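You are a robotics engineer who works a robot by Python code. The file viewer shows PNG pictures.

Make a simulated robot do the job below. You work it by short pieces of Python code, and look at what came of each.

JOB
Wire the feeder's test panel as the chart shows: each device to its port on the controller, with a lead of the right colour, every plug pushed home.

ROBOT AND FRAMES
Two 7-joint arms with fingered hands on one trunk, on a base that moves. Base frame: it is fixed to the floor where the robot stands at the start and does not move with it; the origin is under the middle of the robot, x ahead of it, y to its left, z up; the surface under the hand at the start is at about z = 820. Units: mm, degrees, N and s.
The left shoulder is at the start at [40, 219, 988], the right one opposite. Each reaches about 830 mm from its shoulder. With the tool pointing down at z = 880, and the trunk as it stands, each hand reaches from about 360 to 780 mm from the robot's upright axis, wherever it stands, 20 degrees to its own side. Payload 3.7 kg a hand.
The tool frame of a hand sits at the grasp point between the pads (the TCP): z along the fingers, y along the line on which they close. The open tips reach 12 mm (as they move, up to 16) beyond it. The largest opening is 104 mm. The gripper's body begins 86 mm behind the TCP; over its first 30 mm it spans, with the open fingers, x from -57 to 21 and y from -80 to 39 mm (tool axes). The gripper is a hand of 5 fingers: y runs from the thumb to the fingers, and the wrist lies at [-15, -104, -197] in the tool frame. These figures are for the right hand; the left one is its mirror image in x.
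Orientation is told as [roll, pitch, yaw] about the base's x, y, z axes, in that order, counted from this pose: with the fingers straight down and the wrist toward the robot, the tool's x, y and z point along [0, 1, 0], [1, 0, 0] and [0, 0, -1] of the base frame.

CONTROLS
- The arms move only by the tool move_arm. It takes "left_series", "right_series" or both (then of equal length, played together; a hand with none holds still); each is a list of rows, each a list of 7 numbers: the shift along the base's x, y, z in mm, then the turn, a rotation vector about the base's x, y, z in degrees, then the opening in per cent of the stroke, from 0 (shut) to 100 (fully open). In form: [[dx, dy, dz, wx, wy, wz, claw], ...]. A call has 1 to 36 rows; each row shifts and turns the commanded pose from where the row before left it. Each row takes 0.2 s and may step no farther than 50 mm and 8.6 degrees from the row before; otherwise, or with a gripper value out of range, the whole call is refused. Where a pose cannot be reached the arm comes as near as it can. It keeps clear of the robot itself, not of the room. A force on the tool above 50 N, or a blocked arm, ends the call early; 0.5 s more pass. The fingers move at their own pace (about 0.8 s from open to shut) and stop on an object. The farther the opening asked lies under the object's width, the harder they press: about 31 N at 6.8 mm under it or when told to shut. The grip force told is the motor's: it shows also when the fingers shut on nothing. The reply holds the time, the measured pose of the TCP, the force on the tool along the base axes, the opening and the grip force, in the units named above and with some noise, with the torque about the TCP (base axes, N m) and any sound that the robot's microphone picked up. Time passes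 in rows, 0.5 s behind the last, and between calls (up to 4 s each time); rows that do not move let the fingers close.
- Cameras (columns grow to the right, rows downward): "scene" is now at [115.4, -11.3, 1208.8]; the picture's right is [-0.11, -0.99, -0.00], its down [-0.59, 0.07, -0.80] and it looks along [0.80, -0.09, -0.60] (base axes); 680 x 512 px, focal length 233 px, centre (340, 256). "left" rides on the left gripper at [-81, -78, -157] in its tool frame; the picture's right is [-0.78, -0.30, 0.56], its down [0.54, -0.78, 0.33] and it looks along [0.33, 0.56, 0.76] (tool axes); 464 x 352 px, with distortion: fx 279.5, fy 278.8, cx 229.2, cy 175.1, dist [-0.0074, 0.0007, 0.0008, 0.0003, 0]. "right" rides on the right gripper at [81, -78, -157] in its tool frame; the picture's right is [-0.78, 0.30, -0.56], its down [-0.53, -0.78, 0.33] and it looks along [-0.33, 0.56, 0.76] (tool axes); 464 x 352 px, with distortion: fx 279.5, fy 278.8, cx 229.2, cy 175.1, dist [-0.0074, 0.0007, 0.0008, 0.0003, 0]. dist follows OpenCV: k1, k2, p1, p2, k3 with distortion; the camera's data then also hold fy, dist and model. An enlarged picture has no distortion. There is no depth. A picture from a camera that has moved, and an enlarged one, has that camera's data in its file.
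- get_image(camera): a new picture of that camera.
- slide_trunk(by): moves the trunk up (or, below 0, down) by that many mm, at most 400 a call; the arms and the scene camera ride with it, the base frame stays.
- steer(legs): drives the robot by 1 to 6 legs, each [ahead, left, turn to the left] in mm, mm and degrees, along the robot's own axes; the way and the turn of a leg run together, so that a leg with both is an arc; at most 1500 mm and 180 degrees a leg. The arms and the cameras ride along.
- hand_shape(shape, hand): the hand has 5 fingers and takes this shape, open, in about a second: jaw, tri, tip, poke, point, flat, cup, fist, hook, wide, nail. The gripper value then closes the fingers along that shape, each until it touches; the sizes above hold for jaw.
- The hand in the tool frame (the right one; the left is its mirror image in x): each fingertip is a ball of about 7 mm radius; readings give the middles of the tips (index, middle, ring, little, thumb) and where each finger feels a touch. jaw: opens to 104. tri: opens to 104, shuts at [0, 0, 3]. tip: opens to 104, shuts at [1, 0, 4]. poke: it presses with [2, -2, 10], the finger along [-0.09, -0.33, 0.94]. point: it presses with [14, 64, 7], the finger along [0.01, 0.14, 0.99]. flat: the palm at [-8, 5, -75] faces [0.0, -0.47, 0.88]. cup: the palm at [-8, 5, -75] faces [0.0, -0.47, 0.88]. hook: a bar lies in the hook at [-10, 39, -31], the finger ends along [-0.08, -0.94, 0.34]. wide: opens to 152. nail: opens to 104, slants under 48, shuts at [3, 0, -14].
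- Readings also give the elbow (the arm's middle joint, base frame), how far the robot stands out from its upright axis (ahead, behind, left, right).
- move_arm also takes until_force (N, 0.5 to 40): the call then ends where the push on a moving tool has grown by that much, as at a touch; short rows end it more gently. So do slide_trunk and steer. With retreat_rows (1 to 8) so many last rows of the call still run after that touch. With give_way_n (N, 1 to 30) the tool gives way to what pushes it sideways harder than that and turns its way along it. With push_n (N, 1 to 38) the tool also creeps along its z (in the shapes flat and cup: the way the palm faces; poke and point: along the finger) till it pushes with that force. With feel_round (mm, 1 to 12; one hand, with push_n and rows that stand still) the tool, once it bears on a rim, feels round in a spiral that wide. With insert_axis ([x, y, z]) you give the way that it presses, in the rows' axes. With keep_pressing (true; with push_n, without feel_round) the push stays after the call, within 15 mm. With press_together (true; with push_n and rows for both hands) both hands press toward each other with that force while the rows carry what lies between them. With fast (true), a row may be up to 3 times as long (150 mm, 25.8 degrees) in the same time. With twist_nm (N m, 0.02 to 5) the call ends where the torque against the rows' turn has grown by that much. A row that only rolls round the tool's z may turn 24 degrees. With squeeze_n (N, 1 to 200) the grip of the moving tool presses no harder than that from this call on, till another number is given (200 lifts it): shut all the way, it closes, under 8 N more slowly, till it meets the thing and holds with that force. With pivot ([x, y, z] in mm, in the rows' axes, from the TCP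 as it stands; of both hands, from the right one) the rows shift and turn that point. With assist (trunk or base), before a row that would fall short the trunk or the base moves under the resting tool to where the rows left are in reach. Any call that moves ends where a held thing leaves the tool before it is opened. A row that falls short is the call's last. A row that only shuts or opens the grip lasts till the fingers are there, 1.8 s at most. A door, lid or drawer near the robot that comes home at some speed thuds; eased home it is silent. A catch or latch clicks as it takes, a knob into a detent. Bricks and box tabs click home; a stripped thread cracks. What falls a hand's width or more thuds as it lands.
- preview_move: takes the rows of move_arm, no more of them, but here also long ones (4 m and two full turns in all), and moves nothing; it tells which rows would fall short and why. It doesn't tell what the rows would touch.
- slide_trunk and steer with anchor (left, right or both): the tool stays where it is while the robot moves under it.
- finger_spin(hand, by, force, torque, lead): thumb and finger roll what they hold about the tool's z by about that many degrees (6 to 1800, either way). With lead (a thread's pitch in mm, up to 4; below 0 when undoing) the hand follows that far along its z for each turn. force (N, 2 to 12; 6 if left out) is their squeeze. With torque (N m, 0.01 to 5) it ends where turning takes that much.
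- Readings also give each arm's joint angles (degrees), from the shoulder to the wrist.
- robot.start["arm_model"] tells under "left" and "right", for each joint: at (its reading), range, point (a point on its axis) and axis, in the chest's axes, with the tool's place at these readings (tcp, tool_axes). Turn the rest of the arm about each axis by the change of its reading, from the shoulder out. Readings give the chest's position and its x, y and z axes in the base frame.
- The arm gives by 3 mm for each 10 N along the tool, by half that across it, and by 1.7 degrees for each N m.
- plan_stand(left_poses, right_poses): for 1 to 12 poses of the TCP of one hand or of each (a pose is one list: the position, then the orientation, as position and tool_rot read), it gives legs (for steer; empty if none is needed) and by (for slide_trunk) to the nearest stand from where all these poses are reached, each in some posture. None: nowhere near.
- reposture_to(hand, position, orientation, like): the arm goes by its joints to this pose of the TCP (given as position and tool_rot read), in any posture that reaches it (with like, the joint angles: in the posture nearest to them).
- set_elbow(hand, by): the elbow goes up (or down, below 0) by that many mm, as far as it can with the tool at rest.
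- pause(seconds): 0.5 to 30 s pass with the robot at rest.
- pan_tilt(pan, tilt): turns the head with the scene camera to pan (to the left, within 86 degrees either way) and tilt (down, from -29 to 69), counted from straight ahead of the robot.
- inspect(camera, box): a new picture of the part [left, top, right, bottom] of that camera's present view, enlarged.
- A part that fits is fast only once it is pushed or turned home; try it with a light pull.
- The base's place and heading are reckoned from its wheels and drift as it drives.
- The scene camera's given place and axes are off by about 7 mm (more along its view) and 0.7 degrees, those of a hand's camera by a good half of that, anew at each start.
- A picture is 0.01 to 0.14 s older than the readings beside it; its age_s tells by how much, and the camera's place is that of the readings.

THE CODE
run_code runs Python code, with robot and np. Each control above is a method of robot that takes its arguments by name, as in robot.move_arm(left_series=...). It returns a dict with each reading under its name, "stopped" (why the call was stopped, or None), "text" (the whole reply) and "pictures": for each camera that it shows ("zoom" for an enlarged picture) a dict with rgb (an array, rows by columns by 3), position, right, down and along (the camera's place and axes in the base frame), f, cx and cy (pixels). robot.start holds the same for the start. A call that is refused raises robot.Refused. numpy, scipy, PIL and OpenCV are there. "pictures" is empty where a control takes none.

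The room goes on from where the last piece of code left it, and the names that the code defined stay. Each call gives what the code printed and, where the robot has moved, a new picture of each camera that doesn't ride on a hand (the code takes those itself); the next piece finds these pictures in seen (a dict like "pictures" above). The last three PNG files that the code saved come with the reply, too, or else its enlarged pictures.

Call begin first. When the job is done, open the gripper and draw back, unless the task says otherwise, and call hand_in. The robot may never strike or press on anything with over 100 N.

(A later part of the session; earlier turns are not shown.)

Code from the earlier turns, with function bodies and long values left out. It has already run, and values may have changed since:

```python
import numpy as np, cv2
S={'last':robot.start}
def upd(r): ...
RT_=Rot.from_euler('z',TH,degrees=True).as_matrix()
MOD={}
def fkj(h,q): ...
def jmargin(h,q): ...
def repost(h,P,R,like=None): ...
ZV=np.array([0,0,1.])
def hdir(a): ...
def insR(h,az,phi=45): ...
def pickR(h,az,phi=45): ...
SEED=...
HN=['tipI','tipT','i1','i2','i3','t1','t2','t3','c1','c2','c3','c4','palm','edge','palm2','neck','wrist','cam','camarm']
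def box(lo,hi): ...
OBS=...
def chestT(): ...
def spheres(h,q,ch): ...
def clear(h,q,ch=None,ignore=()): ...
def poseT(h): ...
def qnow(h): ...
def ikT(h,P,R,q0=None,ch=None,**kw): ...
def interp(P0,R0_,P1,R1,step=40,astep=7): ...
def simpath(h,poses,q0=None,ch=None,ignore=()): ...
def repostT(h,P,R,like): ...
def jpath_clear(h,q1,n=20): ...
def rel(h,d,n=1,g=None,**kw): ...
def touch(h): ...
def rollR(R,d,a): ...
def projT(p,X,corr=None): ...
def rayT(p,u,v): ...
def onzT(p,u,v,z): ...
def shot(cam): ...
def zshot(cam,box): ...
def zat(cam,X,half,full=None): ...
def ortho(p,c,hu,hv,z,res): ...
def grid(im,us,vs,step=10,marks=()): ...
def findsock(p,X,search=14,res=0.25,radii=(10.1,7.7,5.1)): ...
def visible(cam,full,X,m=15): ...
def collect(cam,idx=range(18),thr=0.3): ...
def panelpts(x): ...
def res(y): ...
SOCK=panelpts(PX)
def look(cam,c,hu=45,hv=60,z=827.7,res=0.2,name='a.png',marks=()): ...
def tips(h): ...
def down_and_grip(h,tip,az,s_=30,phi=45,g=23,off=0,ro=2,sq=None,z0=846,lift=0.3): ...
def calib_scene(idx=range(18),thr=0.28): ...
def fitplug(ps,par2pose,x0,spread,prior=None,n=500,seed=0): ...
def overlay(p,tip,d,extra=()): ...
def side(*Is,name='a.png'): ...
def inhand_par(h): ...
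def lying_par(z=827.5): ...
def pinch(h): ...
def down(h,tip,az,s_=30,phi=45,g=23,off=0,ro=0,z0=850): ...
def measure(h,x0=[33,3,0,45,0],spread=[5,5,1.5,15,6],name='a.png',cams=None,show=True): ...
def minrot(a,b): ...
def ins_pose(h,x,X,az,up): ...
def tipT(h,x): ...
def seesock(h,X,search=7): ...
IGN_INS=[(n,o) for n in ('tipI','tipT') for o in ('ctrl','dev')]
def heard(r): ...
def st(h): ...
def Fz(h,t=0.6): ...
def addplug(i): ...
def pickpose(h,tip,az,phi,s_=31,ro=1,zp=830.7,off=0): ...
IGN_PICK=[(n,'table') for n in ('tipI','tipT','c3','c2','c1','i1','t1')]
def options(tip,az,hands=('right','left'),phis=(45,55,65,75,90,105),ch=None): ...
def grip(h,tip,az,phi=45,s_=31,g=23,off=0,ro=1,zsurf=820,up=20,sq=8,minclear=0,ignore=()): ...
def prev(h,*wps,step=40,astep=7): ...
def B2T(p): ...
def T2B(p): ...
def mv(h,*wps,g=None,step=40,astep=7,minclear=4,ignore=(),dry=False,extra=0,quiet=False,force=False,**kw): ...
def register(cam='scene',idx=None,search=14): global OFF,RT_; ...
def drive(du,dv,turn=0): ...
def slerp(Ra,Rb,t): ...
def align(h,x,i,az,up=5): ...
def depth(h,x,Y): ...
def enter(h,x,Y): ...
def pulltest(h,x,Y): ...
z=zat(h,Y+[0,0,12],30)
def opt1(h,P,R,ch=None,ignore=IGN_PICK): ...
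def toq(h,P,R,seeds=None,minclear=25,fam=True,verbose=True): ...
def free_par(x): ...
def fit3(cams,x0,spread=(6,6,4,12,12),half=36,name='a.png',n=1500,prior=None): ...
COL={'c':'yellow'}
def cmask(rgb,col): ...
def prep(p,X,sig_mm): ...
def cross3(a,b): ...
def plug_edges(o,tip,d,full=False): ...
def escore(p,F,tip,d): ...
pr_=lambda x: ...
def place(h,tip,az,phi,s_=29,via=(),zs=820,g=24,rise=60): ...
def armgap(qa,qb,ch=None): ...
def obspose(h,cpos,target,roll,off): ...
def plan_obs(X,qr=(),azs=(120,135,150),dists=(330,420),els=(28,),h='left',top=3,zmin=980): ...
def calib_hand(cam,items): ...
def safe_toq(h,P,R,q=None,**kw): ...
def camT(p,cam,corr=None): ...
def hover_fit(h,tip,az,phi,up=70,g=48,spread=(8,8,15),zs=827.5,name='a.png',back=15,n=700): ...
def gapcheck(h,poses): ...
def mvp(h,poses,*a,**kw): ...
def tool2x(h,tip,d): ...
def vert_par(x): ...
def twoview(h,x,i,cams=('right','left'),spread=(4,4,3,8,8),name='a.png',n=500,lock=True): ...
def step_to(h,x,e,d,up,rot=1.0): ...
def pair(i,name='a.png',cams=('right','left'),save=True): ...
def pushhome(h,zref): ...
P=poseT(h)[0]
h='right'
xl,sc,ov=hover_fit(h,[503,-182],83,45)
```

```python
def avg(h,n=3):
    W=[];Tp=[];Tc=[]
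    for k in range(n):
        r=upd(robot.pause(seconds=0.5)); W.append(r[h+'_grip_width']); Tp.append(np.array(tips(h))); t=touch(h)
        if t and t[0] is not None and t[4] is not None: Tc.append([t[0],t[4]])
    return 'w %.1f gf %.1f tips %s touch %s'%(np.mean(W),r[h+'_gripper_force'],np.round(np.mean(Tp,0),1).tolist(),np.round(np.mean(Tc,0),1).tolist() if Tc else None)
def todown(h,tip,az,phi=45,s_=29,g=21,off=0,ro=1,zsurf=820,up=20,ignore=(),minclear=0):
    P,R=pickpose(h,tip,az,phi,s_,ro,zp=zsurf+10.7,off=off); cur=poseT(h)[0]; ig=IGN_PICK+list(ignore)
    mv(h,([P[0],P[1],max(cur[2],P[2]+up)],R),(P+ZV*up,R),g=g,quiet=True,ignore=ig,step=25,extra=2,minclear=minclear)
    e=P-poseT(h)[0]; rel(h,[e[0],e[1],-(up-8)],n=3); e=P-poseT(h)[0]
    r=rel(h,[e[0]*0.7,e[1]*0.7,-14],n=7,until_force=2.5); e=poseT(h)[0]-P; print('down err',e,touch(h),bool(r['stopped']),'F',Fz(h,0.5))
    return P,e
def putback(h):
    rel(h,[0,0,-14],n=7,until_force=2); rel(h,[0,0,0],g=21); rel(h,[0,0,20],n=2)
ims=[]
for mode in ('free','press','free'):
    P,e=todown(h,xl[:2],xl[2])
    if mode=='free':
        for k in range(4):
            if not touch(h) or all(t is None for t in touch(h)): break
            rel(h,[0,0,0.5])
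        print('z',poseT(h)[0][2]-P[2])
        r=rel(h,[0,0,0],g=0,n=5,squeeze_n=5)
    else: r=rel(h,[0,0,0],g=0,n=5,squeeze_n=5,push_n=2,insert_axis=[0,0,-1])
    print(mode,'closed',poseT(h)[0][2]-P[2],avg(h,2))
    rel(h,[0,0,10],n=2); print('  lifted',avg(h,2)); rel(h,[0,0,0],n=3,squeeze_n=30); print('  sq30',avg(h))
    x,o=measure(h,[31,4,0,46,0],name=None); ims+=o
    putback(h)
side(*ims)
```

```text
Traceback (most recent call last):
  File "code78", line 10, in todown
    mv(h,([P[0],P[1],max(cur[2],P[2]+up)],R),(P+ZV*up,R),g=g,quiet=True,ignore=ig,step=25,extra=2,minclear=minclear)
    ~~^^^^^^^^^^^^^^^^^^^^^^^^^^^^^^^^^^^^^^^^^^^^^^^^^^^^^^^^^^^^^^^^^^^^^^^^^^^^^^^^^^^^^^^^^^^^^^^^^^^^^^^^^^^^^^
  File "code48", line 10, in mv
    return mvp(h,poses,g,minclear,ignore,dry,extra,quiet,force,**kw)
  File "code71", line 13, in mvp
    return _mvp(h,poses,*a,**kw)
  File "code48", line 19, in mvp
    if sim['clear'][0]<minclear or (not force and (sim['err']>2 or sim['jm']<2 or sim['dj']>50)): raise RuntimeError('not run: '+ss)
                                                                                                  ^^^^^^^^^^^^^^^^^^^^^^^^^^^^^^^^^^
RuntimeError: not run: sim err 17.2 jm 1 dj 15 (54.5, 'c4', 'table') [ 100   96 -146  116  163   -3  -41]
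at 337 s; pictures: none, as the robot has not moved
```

```python
def flipw(h,q):
    q=q.copy(); q[5]=-q[5]; q[4]+=180 if q[4]<0 else -180; q[6]+=180 if q[6]<0 else -180; return q
def sweep(h,P,R,ch=None,stepd=7,n=22):
    ch=ch or chestT(); rng=MOD[h]['rng'].copy(); MOD[h]['rng']=rng.copy(); MOD[h]['rng'][4]=[-900,900]; MOD[h]['rng'][6]=[-900,900]; out=[]
    try:
        for q0 in SEED[h][:4]:
            q,e=ikT(h,P,R,q0,ch)
            if e<1: break
        else: return []
        out=[q]
        for sg in (1,-1):
            qq=q.copy(); prevn=None
            for k in range(n):
                p,Rr,pts,axs=fkj(h,qq); J=np.vstack([np.cross(axs,p-pts).T,200*axs.T]); nv=np.linalg.svd(J)[2][-1]
                if prevn is None: nv=nv*sg*np.sign(nv[2])
                elif nv@prevn<0: nv=-nv
                prevn=nv; q2,e=ikT(h,P,R,qq+nv*stepd*1.5,ch,iters=15)
                if e>1 or np.abs(q2-qq).max()<1: break
                qq=q2; out.append(qq)
    finally: MOD[h]['rng']=rng
    res=[]
    for q in out:
        q=q.copy(); q[[4,6]]=(q[[4,6]]+180)%360-180
        for k in (q,flipw(h,q)):
            k,e=ikT(h,P,R,k,ch,iters=8)
            if e<1: res.append(k)
    return res
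def elbowT(h,q,ch=None):
    c,C=ch or chestT(); return c+C@fkj(h,q)[2][3]
P,R=pickpose(h,xl[:2],xl[2],45)
for q in sorted(sweep(h,P,R),key=lambda q:q[2]):
    if q[5]<0: print(np.round(q).astype(int),elbowT(h,q),clear(h,q,ignore=HN))
print(qnow(h),elbowT(h,qnow(h)))
```

```text
[  87   87 -144  110 -108  -17 -128] [ 220.5 -430.4 1200.6] (90.9, 'fore', 'table')
[  84   87 -142  110 -108  -17 -127] [ 219.7 -430.5 1200.1] (90.9, 'fore', 'table')
[  77   88 -134  110 -109  -17 -127] [ 217.8 -430.5 1198.9] (90.9, 'fore', 'table')
[  70   88 -127  110 -110  -16 -126] [ 216.3 -430.6 1197.9] (90.9, 'fore', 'table')
[  63   88 -119  110 -110  -16 -126] [ 215.  -430.6 1197.1] (90.9, 'fore', 'table')
[  55   88 -112  110 -111  -16 -126] [ 213.9 -430.6 1196.3] (90.9, 'fore', 'table')
[  48   88 -104  110 -111  -16 -125] [ 212.9 -430.6 1195.7] (90.9, 'fore', 'table')
[  41   88  -97  110 -112  -15 -125] [ 212.  -430.6 1195. ] (90.9, 'fore', 'table')
[  33   88  -89  110 -112  -15 -125] [ 211.1 -430.6 1194.5] (90.9, 'fore', 'table')
[  26   88  -82  110 -113  -15 -124] [ 210.2 -430.6 1193.8] (90.9, 'fore', 'table')
[  19   88  -74  110 -113  -15 -124] [ 209.3 -430.6 1193.2] (90.9, 'fore', 'table')
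[  11   88  -67  110 -114  -15 -124] [ 208.3 -430.6 1192.5] (90.9, 'fore', 'table')
[   4   88  -59  110 -114  -14 -123] [ 207.2 -430.6 1191.7] (90.9, 'fore', 'table')
[  -3   88  -52  110 -115  -14 -123] [ 205.9 -430.6 1190.9] (90.9, 'fore', 'table')
[ -11   88  -44  110 -116  -14 -122] [ 204.3 -430.5 1189.7] (90.9, 'fore', 'table')
[ -18   87  -37  110 -117  -13 -121] [ 202.3 -430.4 1188.2] (90.9, 'fore', 'table')
[ -25   87  -29  110 -119  -13 -120] [ 199.5 -430.3 1186.2] (90.9, 'fore', 'table')
[ -31   86  -22  110 -122  -12 -117] [ 195.6 -430.  1183.3] (90.9, 'fore', 'table')
[ -36   85  -16  110 -127  -11 -113] [ 190.4 -429.5 1179.3] (90.9, 'fore', 'table')
[ -39   83  -12  110 -133  -10 -108] [ 184.7 -428.7 1174.9] (90.9, 'fore', 'table')
[ -41   82   -9  110 -140   -9 -101] [ 179.6 -427.9 1170.6] (90.9, 'fore', 'table')
[ -42   81   -7  110 -148   -8  -95] [ 175.1 -427.  1166.8] (90.9, 'fore', 'table')
[ -43   80   -6  110 -155   -7  -88] [ 171.3 -426.2 1163.4] (90.9, 'fore', 'table')
[ -43   79   -5  110 -161   -7  -82] [ 168.8 -425.6 1161.2] (90.9, 'fore', 'table')
[ -43   79   -5  110 -161   -7  -82] [ 168.7 -425.6 1161.2] (90.9, 'fore', 'table')
[ -43   79   -5  110 -161   -7  -82] [ 168.7 -425.6 1161.2] (91.0, 'fore', 'table')
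[-44  75  -1 110 161  -7 -47] [ 153.8 -420.9 1146.8] (90.9, 'fore', 'table')
[-44  75  -1 110 161  -7 -47] [ 153.7 -420.9 1146.8] (90.9, 'fore', 'table')
[-44  75   0 110 159  -7 -45] [ 152.9 -420.6 1146. ] (91.0, 'fore', 'table')
[-44  74   0 110 151  -8 -38] [ 149.6 -419.3 1142.5] (91.0, 'fore', 'table')
[-44  73   1 110 143  -8 -31] [ 145.9 -417.7 1138.6] (91.0, 'fore', 'table')
[-44  72   2 110 136  -9 -24] [ 141.6 -415.7 1133.9] (91.0, 'fore', 'table')
[-44  70   3 110 128 -10 -17] [ 136.4 -413.  1127.9] (91.0, 'fore', 'table')
[-43  68   4 110 120 -12 -11] [ 129.9 -409.1 1120. ] (91.0, 'fore', 'table')
[-43  65   6 110 113 -15  -5] [ 121.6 -403.3 1109.2] (91.1, 'fore', 'table')
[-42  62   8 110 106 -19   0] [ 111.5 -394.3 1094.3] (91.1, 'fore', 'table')
[  88.6  105.1 -128.6  117.7  154.5  -14.3  -35.8] [ 127.2 -424.4 1207.5]
at 337 s; pictures: none, as the robot has not moved
```

```python
mv(h,([500,-215,1000],None),force=True,quiet=True)
drive(-90,-30); register(idx=[0,1,2,3,4,9,11])
P,R=pickpose(h,xl[:2],xl[2],45)
qq=[q for q in sweep(h,P,R) if q[5]<0]
for q in sorted(qq,key=lambda q:q[2])[::3]: print(np.round(q).astype(int),elbowT(h,q),clear(h,q,ignore=HN))
```

```text
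clear [(121.0, 'tipI', 'post1'), (171.5, 'tipI', 'spindle')]
None [] chest [  64.6   74.8 1217.7]
too few
[  51   76  -96  101 -108   -5 -123] [ 174.7 -447.1 1157. ] (91.0, 'fore', 'table')
[  42   76  -84  101 -128   -3 -105] [ 166.4 -447.1 1148.2] (91.0, 'fore', 'table')
[  37   76  -79  101 -150   -2  -84] [ 162.7 -446.9 1144.2] (91.0, 'fore', 'table')
[  36   76  -78  101 -161   -2  -73] [ 161.4 -446.8 1142.8] (91.0, 'fore', 'table')
[ 32  76 -73 101 161  -2 -36] [ 157.7 -446.5 1138.7] (91.0, 'fore', 'table')
[ 29  76 -70 101 143  -2 -19] [ 155.6 -446.2 1136.2] (91.0, 'fore', 'table')
[ 25  75 -64 101 121  -3   2] [ 151.2 -445.5 1131. ] (91.0, 'fore', 'table')
[ 14  73 -50 101 102  -7  19] [ 139.7 -442.7 1116.9] (91.0, 'fore', 'table')
[ -1  67 -29 101  91 -15  23] [ 116.4 -431.5 1083.8] (91.0, 'fore', 'table')
[-10  54  -9 101  82 -30  21] [  87.9 -397.9 1027.7] (91.0, 'fore', 'table')
[-11  37   7 101  73 -48  15] [  75.4 -335.6  966. ] (91.0, 'fore', 'table')
[ -6  20  21 101  63 -66   6] [  91.3 -257.   921.3] (90.0, 'fore', 'table')
[  3   4  35 101  52 -82  -4] [ 132.8 -178.9  903.7] (86.1, 'fore', 'table')
[ 14  -8  50 101  39 -94 -17] [ 189.5 -115.8  913.8] (85.9, 'fore', 'table')
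[  27  -16   67  101   24 -103  -31] [249.5 -75.4 944.9] (89.2, 'fore', 'table')
at 341 s; pictures: scene, 784_zoom.png, 785_zoom.png, 786_zoom.png
```

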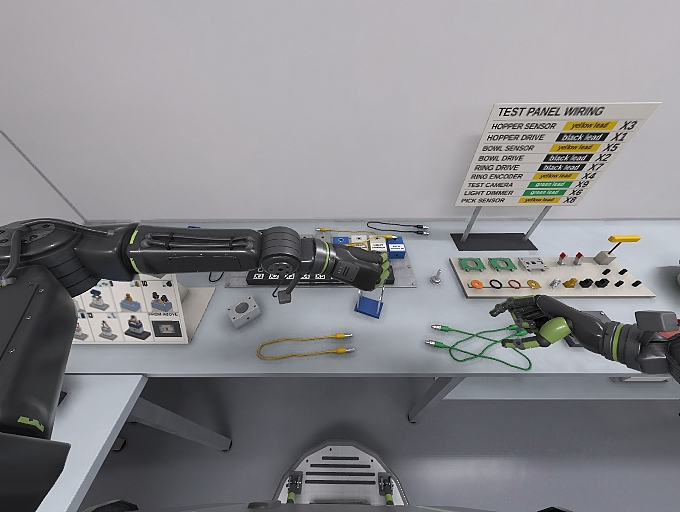

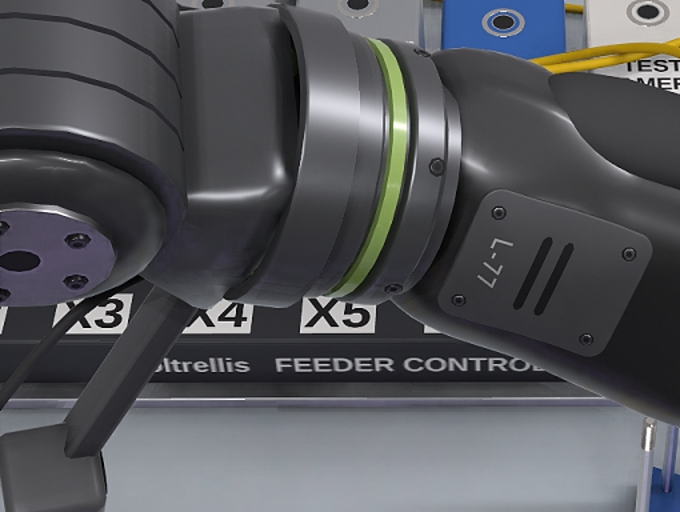

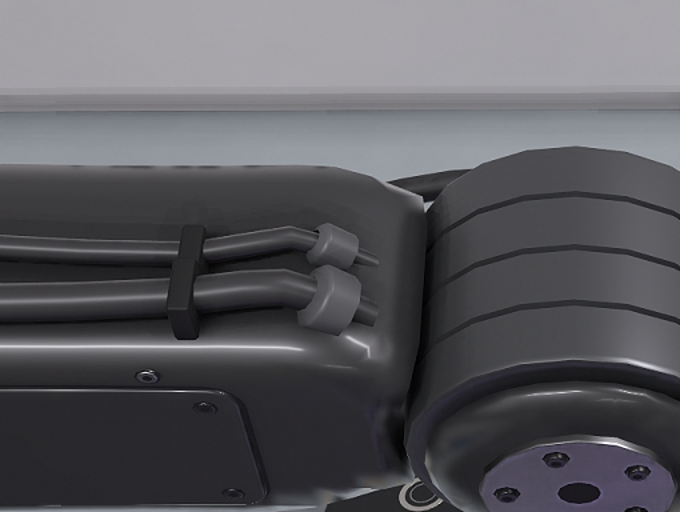

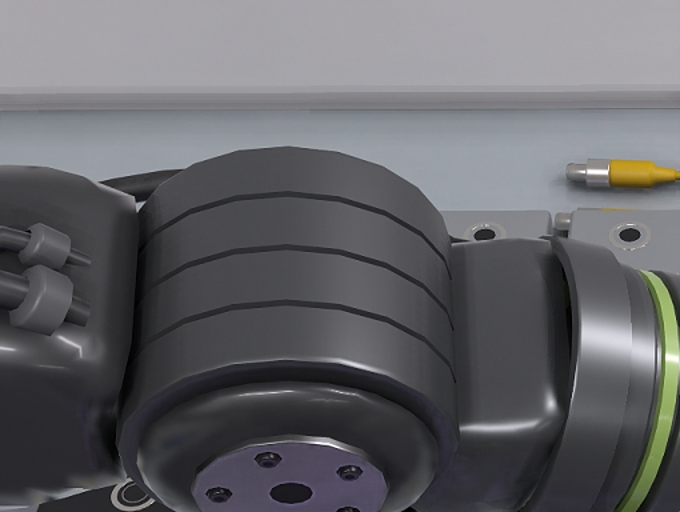

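```python
def choose(h,keys,ch=None,ignore=IGN_PICK,verbose=True,first_only=False):
    """best posture at keys[0] such that the path through keys has good margins"""
    out=[]; poses=[]
    for a,b in zip(keys[:-1],keys[1:]): poses+=interp(np.array(a[0],float),a[1],np.array(b[0],float),b[1],60,14)
    cand=sweep(h,np.array(keys[0][0],float),keys[0][1],ch); seen=[]
    for q0 in cand:
        if any(np.abs(q0-s_).max()<12 for s_ in seen): continue
        seen.append(q0); q=q0; jm=jmargin(h,q); j6=abs(q[5]); j2=abs(q[1]-90); err=0; cl=clear(h,q,ch,ignore=HN)[0]; dj=0; ez=elbowT(h,q,ch)[2]
        for P,R in poses:
            q2,e=ikT(h,P,R,q,ch,margin=1,iters=20); dj=max(dj,np.abs(q2-q).max()); q=q2; err=max(err,e); jm=min(jm,jmargin(h,q)); j6=min(j6,abs(q[5])); j2=min(j2,abs(q[1]-90)); cl=min(cl,clear(h,q,ch,ignore=HN)[0]); ez=min(ez,elbowT(h,q,ch)[2])
            if err>3: break
        if err>3: continue
        out.append((min(jm,30)+min(j6,25)*0.6+min(j2,20)*0.5+min(cl,70)*0.6-max(0,dj-20)*0.7+min(ez-970,0)*0.3+(8 if q0[5]<0 else 0)-0.02*np.abs(q0-qnow(h)).max(),q0,q,round(jm),round(j6),round(cl),round(dj)))
    out.sort(key=lambda t:-t[0])
    if verbose:
        for o in out[:2]: print('choose %.0f'%o[0],np.round(o[1]).astype(int),'->',np.round(o[2]).astype(int),'jm,j6,cl,dj',o[3:])
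    return out[0][1] if out else None
Ph=P+[0,0,150]; q=choose(h,[(Ph,R),(P,R)]); safe_toq(h,Ph,R,q)
xl,sc,ov=hover_fit(h,xl[:2],xl[2],45)
ims=[]
for mode in ('free','press','free'):
    P,e=todown(h,xl[:2],xl[2])
    if mode=='free':
        for k in range(4):
            if not touch(h) or all(t is None for t in touch(h)): break
            rel(h,[0,0,0.5])
        print('z',poseT(h)[0][2]-P[2])
        r=rel(h,[0,0,0],g=0,n=5,squeeze_n=5)
    else: r=rel(h,[0,0,0],g=0,n=5,squeeze_n=5,push_n=2,insert_axis=[0,0,-1])
    print(mode,'closed',poseT(h)[0][2]-P[2],avg(h,2))
    rel(h,[0,0,10],n=2); print('  lifted',avg(h,2)); rel(h,[0,0,0],n=3,squeeze_n=30); print('  sq30',avg(h))
    x,o=measure(h,[31,4,0,46,0],name=None); ims+=o
    putback(h)
side(*ims)
```

```text
choose 84 [  0  91 -22 118  90 -16  48] -> [ -1  67 -29 101  90 -15  24] jm,j6,cl,dj (26, 15, 91, 13)
choose 84 [-16  93  -8 118  91 -14  48] -> [ -8  60 -17 101  85 -23  23] jm,j6,cl,dj (26, 14, 91, 20)
toq [  0  91 -22 118  90 -16  48] (153.0, 'tipI', 'table') (190, 'tipI', 'tipT')
right T [ 497.5 -213.2  981.6] F [ 0.  -0.2  0.3] w 49.4 gf 0.0 q [ 15  91 -38 118  89 -15  49] clr (155.3, 'tipI', 'table') []
lying [ 506.4 -184.    72.7] 0.5
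down err [ 1.8 -0.2 -0.1] [[-4.8, 18.0, 10.7], None, None, None, None] True F [-0.6  0.4  2.1]
z 0.432502286502654
free closed 0.6325022865026995 w 7.2 gf 5.0 tips [[1.0, 11.3, 4.3], [0.0, -13.8, 2.9]] touch [[-0.2, 6.1, 4.1], [-0.6, -7.4, 5.5]]
  lifted w 7.1 gf 5.5 tips [[1.0, 11.3, 4.3], [0.0, -13.8, 2.9]] touch [[0.2, 6.4, 3.6], [-1.6, -7.8, 5.2]]
  sq30 w 0.0 gf 13.8 tips [[2.7, 2.2, 3.4], [-3.6, -3.4, 1.9]] touch None
inhand [28.1  0.9 -1.4 40.7 -4.3] 0.21 w 0.0 gf 13.8
down err [ 3.2  0.6 -0.5] [[-5.0, 18.8, 11.5], None, None, None, None] True F [0.4 0.1 1.2]
press closed -0.567497713497346 w 7.5 gf 5.0 tips [[1.4, 11.7, 4.1], [1.3, -12.1, 4.3]] touch [[0.3, 7.9, 4.1], [-1.0, -9.1, 6.3]]
  lifted w 8.8 gf 2.9 tips [[1.1, 12.3, 4.5], [0.4, -12.1, 3.3]] touch [[1.2, 8.2, 3.9], [0.9, -6.3, 4.2]]
  sq30 w 7.0 gf 13.7 tips [[1.6, 11.8, 4.4], [1.3, -10.7, 3.2]] touch [[1.8, 7.8, 3.9], [1.7, -5.8, 3.1]]
inhand [32.3  4.4  1.1 51.  -0.6] 0.39 w 6.3 gf 13.7
down err [ 1.6  1.3 -0.7] [[-4.8, 17.8, 10.7], None, None, None, None] True F [-0.7  0.3  1.5]
z 0.032502286502676725
free closed 0.2325022865027222 w 11.6 gf 5.0 tips [[0.4, 12.7, 4.7], [0.1, -12.5, 2.3]] touch [[0.2, 7.9, 3.8], [0.1, -6.0, 3.7]]
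  lifted w 11.6 gf 5.2 tips [[0.4, 12.7, 4.7], [0.1, -12.5, 2.3]] touch [[-0.4, 8.1, 4.4], [0.3, -5.7, 3.4]]
  sq30 w 0.2 gf 30.4 tips [[5.3, -12.5, -4.0], [-6.2, 9.7, -4.3]] touch None
inhand [32.6 11.7 -0.8 57.1  6.1] 0.1 w 0.2 gf 30.4
at 396 s; pictures: scene, a.png
```

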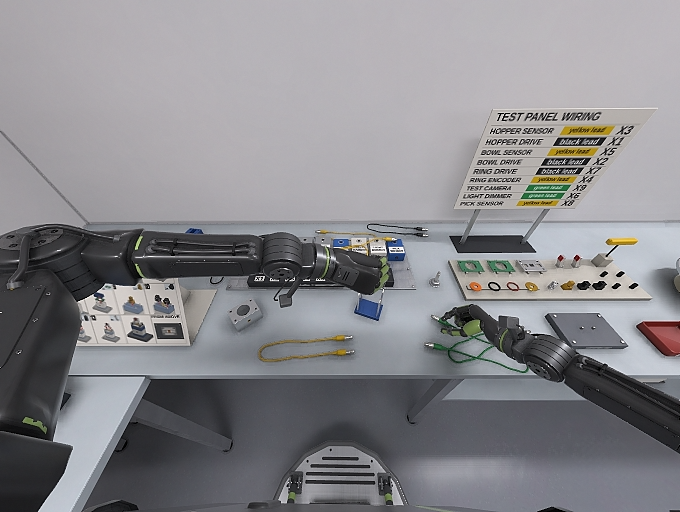

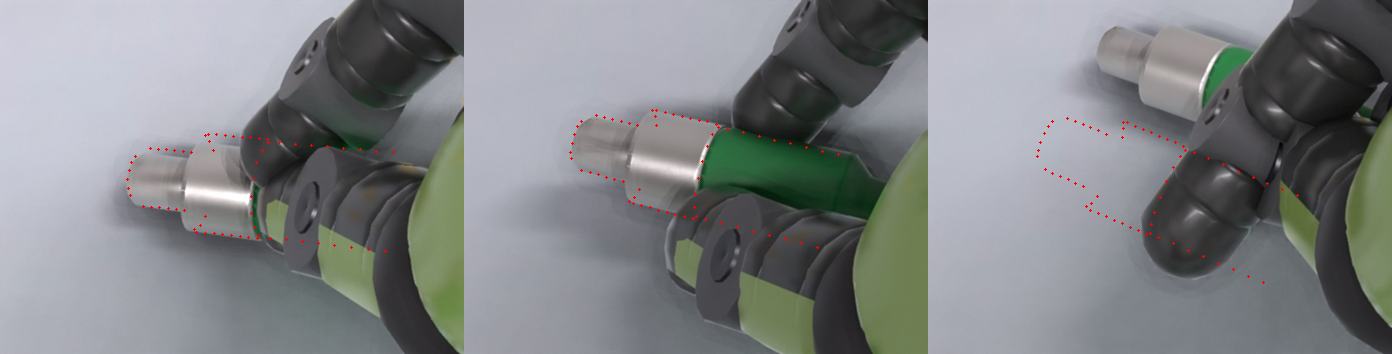

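```python
def refit(h,xl,phi,sp=(14,14,25)):
    return hover_fit(h,xl[:2],xl[2],phi,spread=sp,n=1500,name=None)
p,im,us,vs=look('scene',[510,-210],hu=50,hv=60,name=None,res=0.25)
xl,sc=fitplug([p],lying_par(),[520,-187,65],[20,15,25],n=3000); print(xl,sc)
ims=[]
for phi in (47,60,47):
    xl,sc,ov=refit(h,xl,phi,sp=(8,8,15))
    if sc<0.5: ims.append(ov); break
    P,e=todown(h,xl[:2],xl[2],phi=phi,g=20)
    r=rel(h,[0,0,0],g=0,n=5,squeeze_n=6,push_n=5,insert_axis=[0,0,-1]); print(phi,'closed6',poseT(h)[0][2]-P[2],avg(h,1))
    r=rel(h,[0,0,0],g=0,n=4,squeeze_n=18); print('  sq18',poseT(h)[0][2]-P[2],avg(h,1))
    rel(h,[0,0,8],n=2); print('  lifted',avg(h,2))
    x,o=measure(h,[31,4,0,phi,0],name=None); ims+=o
    putback(h)
side(*ims)
```

```text
[ 538.  -193.8   51.1] 0.3535514329864289
lying [ 544.1 -194.8   57.1] 0.62
down err [ 2.2 -1.1 -0.9] [[-5.0, 18.5, 11.0], None, None, None, None] True F [-0.1  0.2  0.1]
47 closed6 -1.3527796945198816 w 15.8 gf 6.1 tips [[1.5, 13.1, 2.9], [0.6, -11.9, 1.9]] touch [[0.0, 9.2, 5.5], [-1.0, -8.9, 6.4]]
  sq18 -1.6527796945199498 w 13.5 gf 17.9 tips [[2.2, 12.4, 2.9], [0.2, -11.4, 2.1]] touch [[1.5, 7.7, 2.9], [0.5, -7.9, 4.0]]
  lifted w 14.6 gf 8.2 tips [[1.6, 13.4, 3.3], [0.9, -12.3, 3.2]] touch [[1.2, 7.8, 3.4], [1.0, -5.8, 2.6]]
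inhand [31.5  1.9  1.4 50.6  1. ] 0.4 w 14.6 gf 8.2
lying [ 546.4 -196.    57.5] 0.66
down err [ 1.3 -0.1 -1.3] [None, None, None, None, [-4.9, -20.5, 11.9]] True F [-0.1 -0.3  1.9]
60 closed6 -1.7477185879735089 w 11.7 gf 6.5 tips [[0.7, 11.8, 4.1], [0.5, -11.6, 3.1]] touch [[-0.2, 8.8, 5.6], [-0.9, -8.7, 6.0]]
  sq18 -0.7477185879735089 w 10.9 gf 17.7 tips [[1.1, 12.0, 2.6], [0.8, -11.1, 2.9]] touch [[-0.4, 8.3, 4.7], [0.8, -6.6, 4.2]]
  lifted w 10.9 gf 8.1 tips [[0.6, 11.8, 4.3], [-0.3, -11.9, 2.7]] touch [[0.1, 7.4, 3.4], [0.4, -6.5, 2.8]]
inhand [29.9  6.1  1.1 64.8 -2.9] 0.48 w 11.3 gf 8.1
lying [ 547.6 -196.6   56.1] 0.65
down err [-0.8  1.2 -1.2] [[1.8, 7.5, 2.6], None, None, None, [0.6, -7.1, 2.6]] True F [-0.7 -0.9  0.4]
47 closed6 -0.9527796945199043 w 14.7 gf 5.8 tips [[0.6, 12.5, 3.3], [0.2, -13.0, 2.2]] touch [[-0.2, 8.8, 6.2], [-1.5, -9.7, 4.9]]
  sq18 -1.1527796945199498 w 12.1 gf 18.4 tips [[2.0, 11.7, 2.5], [1.7, -10.6, 2.1]] touch [[2.3, 8.1, 2.9], [0.0, -7.9, 4.2]]
  lifted w 12.7 gf 8.3 tips [[1.6, 11.6, 4.1], [-0.5, -12.0, 2.8]] touch [[1.0, 8.0, 2.9], [0.8, -6.0, 2.8]]
inhand [32.2  3.1  0.2 52.  -4.5] 0.41 w 12.7 gf 8.3
at 443 s; pictures: scene, a.png
```

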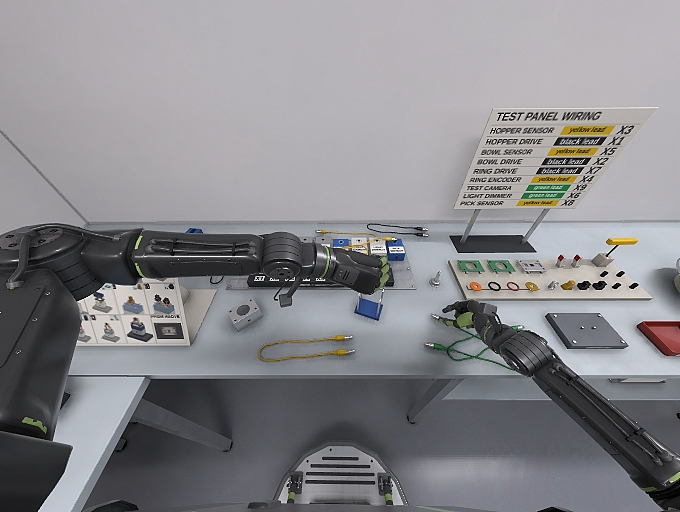

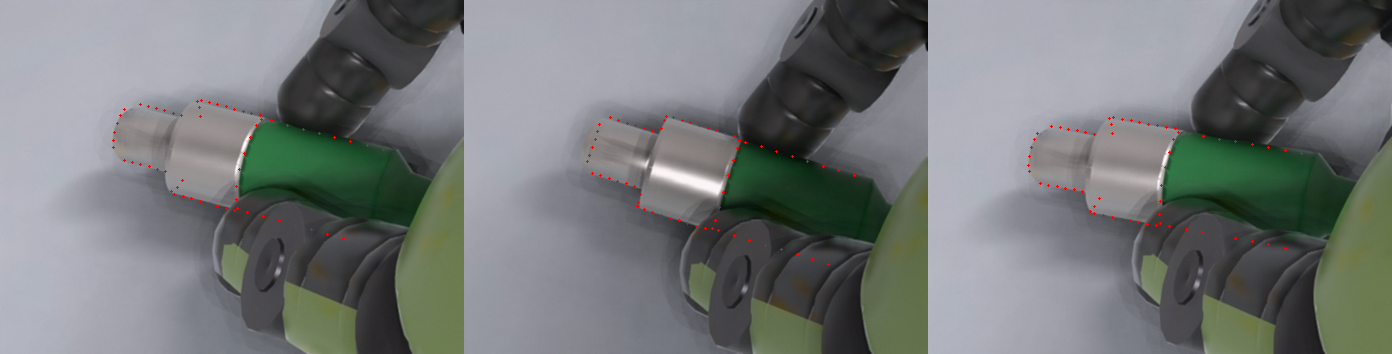

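```python
def grip(h,tip,az,phi=47,s_=28,g=20,off=0,ro=1,zsurf=820,up=20,press=5.5,sq=18,minclear=0,ignore=(),lift=10):
    P,e=todown(h,tip,az,phi=phi,s_=s_,g=g,off=off,ro=ro,zsurf=zsurf,up=up,ignore=ignore,minclear=minclear)
    if e[2]>2.5: print('TOO HIGH'); return 0
    r=rel(h,[0,0,0],g=0,n=5,squeeze_n=6,push_n=press,insert_axis=[0,0,-1]); w1=r[h+'_grip_width']
    r=rel(h,[0,0,0],g=0,n=4,squeeze_n=sq); w2=r[h+'_grip_width']
    rel(h,[0,0,lift],n=2); print('w',w1,w2,'lifted',avg(h,1))
    return S['last'][h+'_grip_width']
P=poseT('right')[0]; mv('right',(P+[0,0,170],None),quiet=True,force=True)
safe_toq('right',[480,-170,1090],pickR('right',90,70))
safe_toq('left',[520,230,1150],pickR('left',-90,50))
drive(205,-10); register()
COL['c']='yellow'; xf,ov=fit3(['scene'],[843,-130,874,-92,0],prior=lambda x:0.01*(x[2]-873.5)**2,half=60)
```

```text
toq [ 36  70 -18 130  73 -77  54] (169.9, 'tipI', 'spindle') (139, 'tipI', 'tipI')
right T [ 481.3 -169.9 1090.1] F [ 0.2  0.2 -0.3] w 19.3 gf 0.0 q [ 36  69 -18 130  73 -78  54] clr (205.1, 'tipI', 'post3') []
toq [ 49  53 -23 123  74 -77  65] (121.3, 'tipI', 'post2') (137, 'tipI', 'tipI')
left T [ 520.3  230.3 1149.9] F [ 0.3  0.  -0.6] w 22.5 gf 0.1 q [ 61  64 -42 124  79 -64  68] clr (187.8, 'edge', 'sign') []
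clear [(104.0, 'fore', 'sign'), (152.2, 'edge', 'chart')]
None [] chest [ 272.8   65.1 1230.1]
register n 16 shift [-0.8  1.3] rot -0.02 res 0.17
fit3 [ 840.7 -134.4  873.5  -86.7   -4. ] 0.73
at 455 s; pictures: scene, a.png
```

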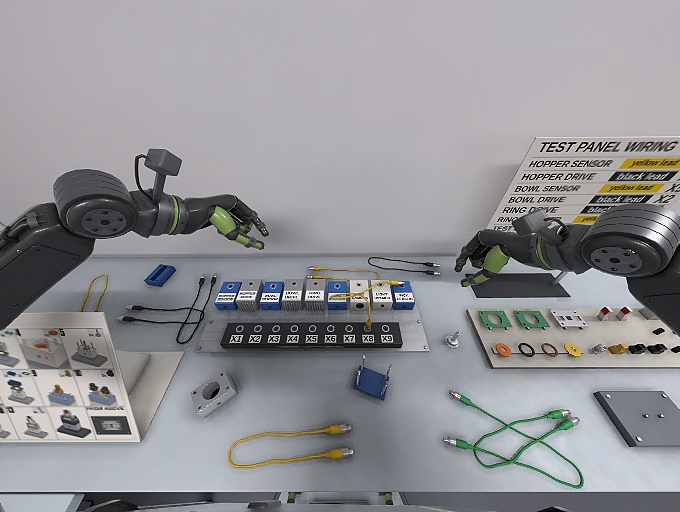

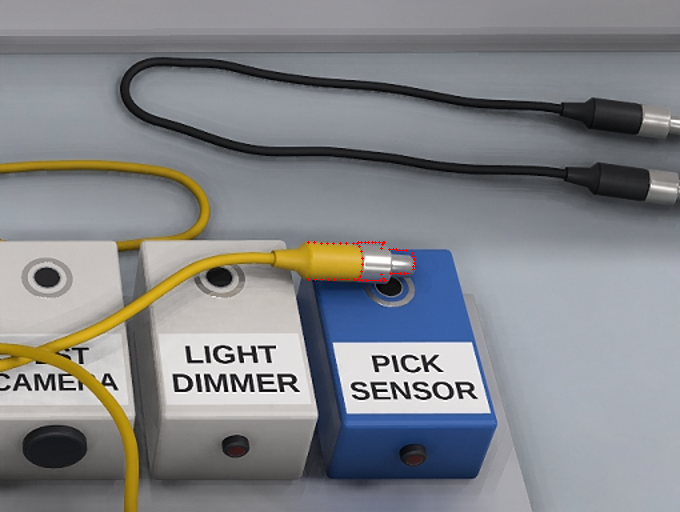

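```python
p,im,us,vs=look('scene',[815,-95],hu=55,hv=75,z=866.2,name='a.png',res=0.25)
del OBS['dev']
for i in range(9):
    X=SOCK[9+i]; hw=27 if i in (1,3,4) else 25; OBS['dev%d'%i]=box([X[0]-58,X[1]-hw,820],[X[0]+17,X[1]+hw,X[2]+0.5])
DEVK=['dev%d'%i for i in range(9)]
IGN_INS=[(n,o) for n in ('tipI','tipT') for o in ['ctrl']+DEVK]
h='left'; P,R=pickpose(h,xf[:2],xf[3],53,s_=28,zp=866+10.7)
Ri=insR(h,0,55); Pi=SOCK[17]+[0,0,18]
ql=choose(h,[(P+[0,0,120],R),(P,R),(P+[0,0,60],R),(Pi+[0,0,50],Ri),(Pi,Ri)])
q1,_=ikT(h,P,R,ql); q2,_=ikT(h,Pi,Ri,q1); print(clear(h,q1,ignore=['tipI','tipT']),clear(h,q2,ignore=['tipI','tipT']))
ob=plan_obs(SOCK[17],[q1,q2,qnow('left')],azs=(-105,-120,-135),h='right')
```

```text
choose 82 [ 57  -2 -57  77  26 -64  79] -> [  69   -4 -104   67    5  -33   16] jm,j6,cl,dj (19, 33, 52, 9)
choose 79 [ 65   2 -70  77  33 -59  89] -> [  75   -7 -115   67    4  -32   31] jm,j6,cl,dj (16, 32, 52, 8)
(7.6, 'c3', 'dev7') (17.6, 't1', 'dev7')
190 (-135, 420, 28, -60, 25) [ 746.8 -312.3 1026.6] [  4  51  17  91 116 -68 -89] ((80.6, 'c3', 'chart'), 158) 1006
189 (-135, 420, 28, -90, 8) [ 723.3 -286.7  996.4] [   5   73   -5  101  119  -59 -108] ((100.9, 'tipT', 'chartleg'), 123) 985
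189 (-135, 420, 28, -90, 25) [ 731.6 -278.4 1051.5] [   1   56   17  101  117  -68 -111] ((101.8, 'tipT', 'chart'), 142) 1037
at 455 s; pictures: a.png
```

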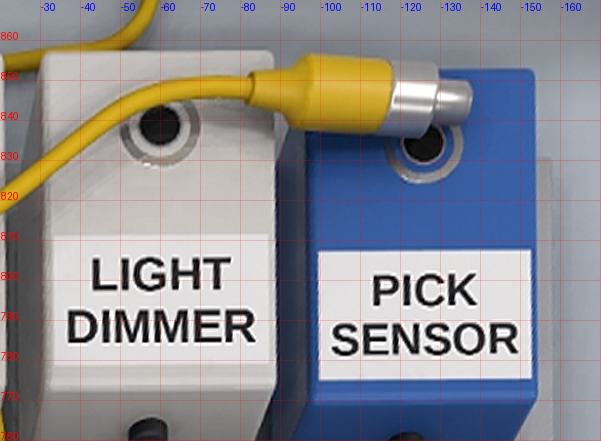

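```python
for i in range(9):
    X=SOCK[9+i]; OBS['dev%d'%i]=box([X[0]-64,X[1]-28,820],[X[0]+19,X[1]+28,X[2]+0.5])
o=ob[2]; safe_toq('right',o[6],o[7],o[8])
safe_toq('left',P+[0,0,150],R,ikT('left',P+[0,0,150],R,ql)[0])
xl,sc,ov=hover_fit('left',xf[:2],xf[3],53,zs=873.7,spread=(5,5,8))
pz=zat('right',[841,-110,874],35); xr,scr=fitplug([pz],lying_par(873.7),xl,[5,5,8]); print(xr,scr); side(ov,overlay(pz,*lying_par(873.7)(xr)))
z=zat('left',SOCK[15],25); print(findsock(z,SOCK[15])[0]-SOCK[15])
```

```text
toq [   1   56   17  101  117  -68 -111] (101.8, 'tipT', 'chart') (318, 'upper', 'upper')
right T [ 732.4 -278.  1050.8] F [-0.2 -0.3 -0.5] w 19.3 gf 0.0 q [   1   56   18  102  116  -69 -110] clr (104.2, 'tipT', 'chart') []
toq [ 59  -2 -56  78  28 -68  79] (-6.4, 'upper', 'sign') (164, 'tipT', 'tipI')
Traceback (most recent call last):
  File "code85", line 5, in <module>
    safe_toq('left',P+[0,0,150],R,ikT('left',P+[0,0,150],R,ql)[0])
    ~~~~~~~~^^^^^^^^^^^^^^^^^^^^^^^^^^^^^^^^^^^^^^^^^^^^^^^^^^^^^^
  File "code67", line 22, in safe_toq
    if c[0]<kw.get('minclear',35) or gp[0]<40: raise RuntimeError('not run')
                                               ^^^^^^^^^^^^^^^^^^^^^^^^^^^^^
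RuntimeError: not run
at 459 s; pictures: scene
```

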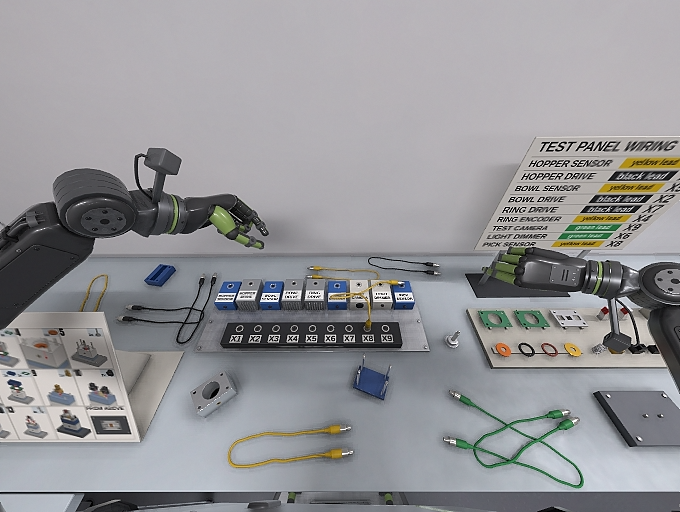

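```python
def seg_clear(h,qa,qb,n=10):
    oth=qnow('right' if h=='left' else 'left'); ch=chestT(); w=1e9
    for t in np.linspace(0,1,n)[1:]:
        q=qa+(qb-qa)*t; c=clear(h,q,ch)[0]; g_=armgap(*((q,oth) if h=='left' else (oth,q)),ch)[0]-10
        Xs,rs,_=spheres(h,q,ch); m=(Xs[:,0]>660)&(Xs[:,0]<880)&(Xs[:,1]>-170)&(Xs[:,1]<450); lowc=(Xs[:,2]-rs)[m].min()-ARCH if m.any() else 999
        w=min(w,c,g_,lowc)
    return w
ARCH=930
def jgo(h,q,need=40,tries=60):
    q=np.array(q,float); q0=qnow(h); ch=chestT()
    def ex(q):
        P,R,_,_=fkj(h,q); return repost(h,T2B(ch[0]+ch[1]@P),RT_@ch[1]@R,q)
    endc=seg_clear(h,q,q,2); need=min(need,endc-3,seg_clear(h,q0,q0,2)-3)
    w=seg_clear(h,q0,q,16)
    if w<need:
        rng=np.random.default_rng(1); cand=[]; lo,hi=MOD[h]['rng'].T
        for k in range(tries):
            v=np.clip(q0+(q-q0)*rng.uniform(.3,.7)+rng.normal(size=7)*[20,15,25,12,10,10,10]+[10,0,-10,0,0,0,0],lo+8,hi-8)
            w=min(seg_clear(h,q0,v,7),seg_clear(h,v,q,7)); cand.append((min(w,need+25)-0.1*(np.abs(v-q0).max()+np.abs(v-q).max()),v))
        cand.sort(key=lambda t:-t[0]); v=cand[0][1]; w=min(seg_clear(h,q0,v,16),seg_clear(h,v,q,16))
        print('via',np.round(v).astype(int),round(w))
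        if w<need: raise RuntimeError('no clear way (need %.0f)'%need)
        ex(v)
    ex(q); st(h)
ql2=ikT('left',P+[0,0,150],R,ql+[12,4,-20,0,5,0,10])[0]
jgo('left',ql2)
xl,sc,ov=hover_fit('left',xf[:2],xf[3],53,zs=873.7,spread=(5,5,8))
pz=zat('right',[841,-110,874],35); xr,scr=fitplug([pz],lying_par(873.7),xl,[5,5,8]); print(xr,scr); side(ov,overlay(pz,*lying_par(873.7)(xr)))
z=zat('left',SOCK[15],25); print(findsock(z,SOCK[15])[0]-SOCK[15])
```

```text
via [ 94  31 -64 107  75 -56  64] 64
left T [ 838.6 -104.5 1028.7] F [ 0.3 -0.1  0.4] w 22.5 gf 0.0 q [ 72   4 -74  79  39 -60  93] clr (103.4, 'i2', 'wall') []
lying [ 841.5 -132.2  -89.4] 0.67
[ 835.3 -135.4  -98.2] 0.6625936351436201
[-14.2  -6.6   0. ]
at 465 s; pictures: scene, a.png
```

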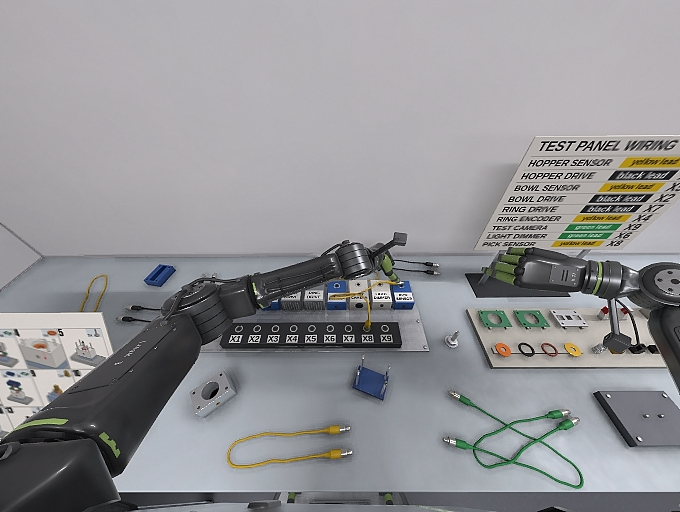

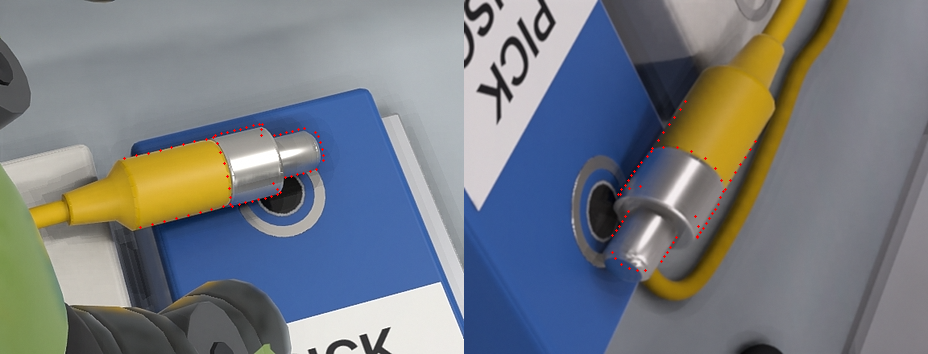

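```python
def lockp(p,X,search=7):
    Y,pk,_=findsock(p,X,search=search); c=p['cam']
    if pk>0.2:
        o,_=camT(p,c); v=(Y-o)/np.linalg.norm(Y-o); dl=X-Y; p['shift']=p.get('shift',0)+dl-v*(dl@v)
    return round(pk,2),p.get('shift')
ps=[zat(c,[840,-113,874],32) for c in ('left','right')]
print([lockp(p,SOCK[17]) for p in ps])
xf,sc=fitplug(ps,free_par,[840,-133,872,-90,-6],(3,3,3,6,8),n=1000); print(xf,sc/2); side(*[overlay(p,*free_par(xf)) for p in ps])
t,d=free_par(xf); print('pinch',t-d*28)
```

```text
[(0.32, array([-2.4, -2.7, -0.1])), (0.23, array([0.4, 0.4, 1. ]))]
[ 839.9 -134.   871.4  -86.3   -9. ] 0.7281225088548731
pinch [ 838.1 -106.4  875.8]
at 465 s; pictures: a.png
```

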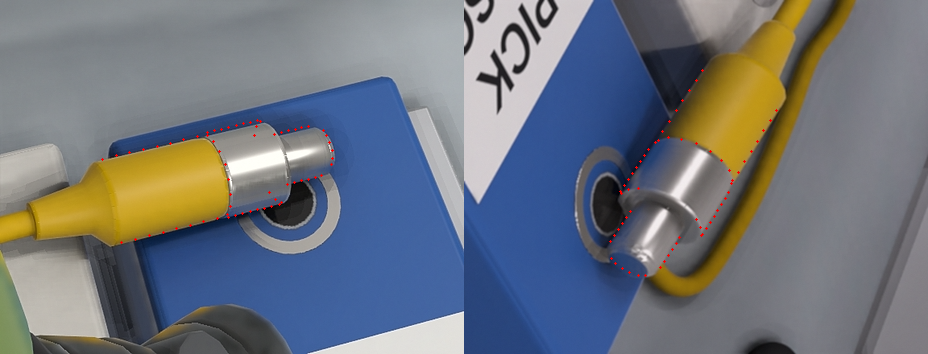

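```python
h='left'
IGD=[(n,o) for n in ('tipI','tipT') for o in DEVK]
w=grip(h,[841.3,-132.5],-87,phi=56,s_=28,g=23,zsurf=866.2,press=2.5,ignore=IGD)
rel(h,[0,0,20],n=2); x,o=measure(h,[30,3,0,48,0],name=None); side(o[0],zat('right',poseT(h)[0],45)['rgb'])
```

```text
down err [ 0.6  0.1 -2.3] [None, None, None, None, [5.6, -21.6, 12.3]] True F [0.2 0.  0.3]
w 8.8 7.6 lifted w 7.2 gf 8.2 tips [[-0.4, 10.0, 5.1], [-0.7, -14.0, 2.6]] touch [[-0.4, 5.7, 4.2], [-1.2, -8.1, 3.5]]
inhand [27.1 -0.9 -1.2 46.8 -2.6] 0.49 w 7.2 gf 8.1
at 475 s; pictures: scene, a.png
```

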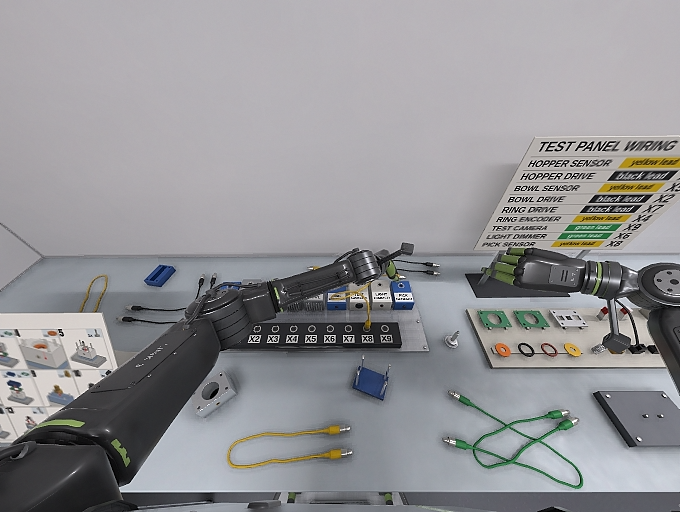

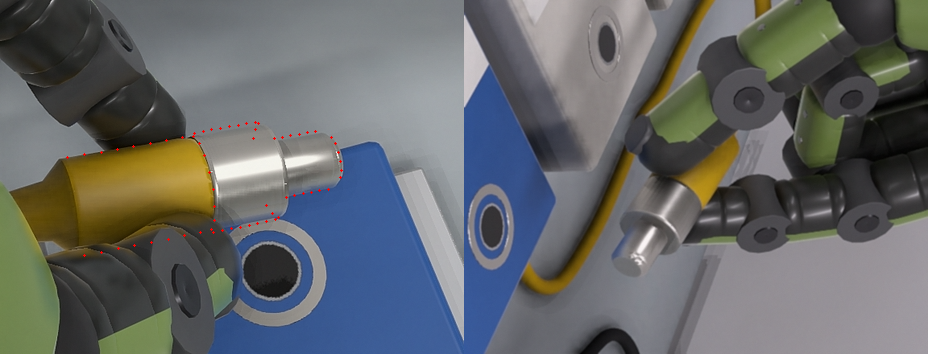

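```python
X=SOCK[17]; SHIFT={}; az=0; P,R=ins_pose(h,x,X,az,25); Pc,Rc=poseT(h)
mv(h,(Pc+[0,0,30],None),(P+[0,0,30],R),(P,R),step=25,astep=5,extra=3)
x,e,d,ov=twoview(h,x,17,cams=('left','right'),spread=(5,5,4,10,10),n=900)
```

```text
sim err 0.2 jm 18 dj 3 (40.3, 'tipT', 'dev7') [  84   -5 -116   71   21  -27   28]
left T [ 835.2 -126.   917.3] F [-0.   0.1 -0.2] w 7.3 gf 7.9 q [ 72  -1 -98  71  25 -32   3] clr (40.3, 'tipT', 'dev7') []
[('left', 0.61, [-1.3, -0.7, -1.6]), ('right', 0.58, [0.4, 0.4, 1.0])] 
  tip-sock [ 1.9 -0.8 21.5] tilt [-1.2  0.4] sc 0.36 x [28.   2.7 -0.  47.5 -3.1]
at 481 s; pictures: scene, a.png
```

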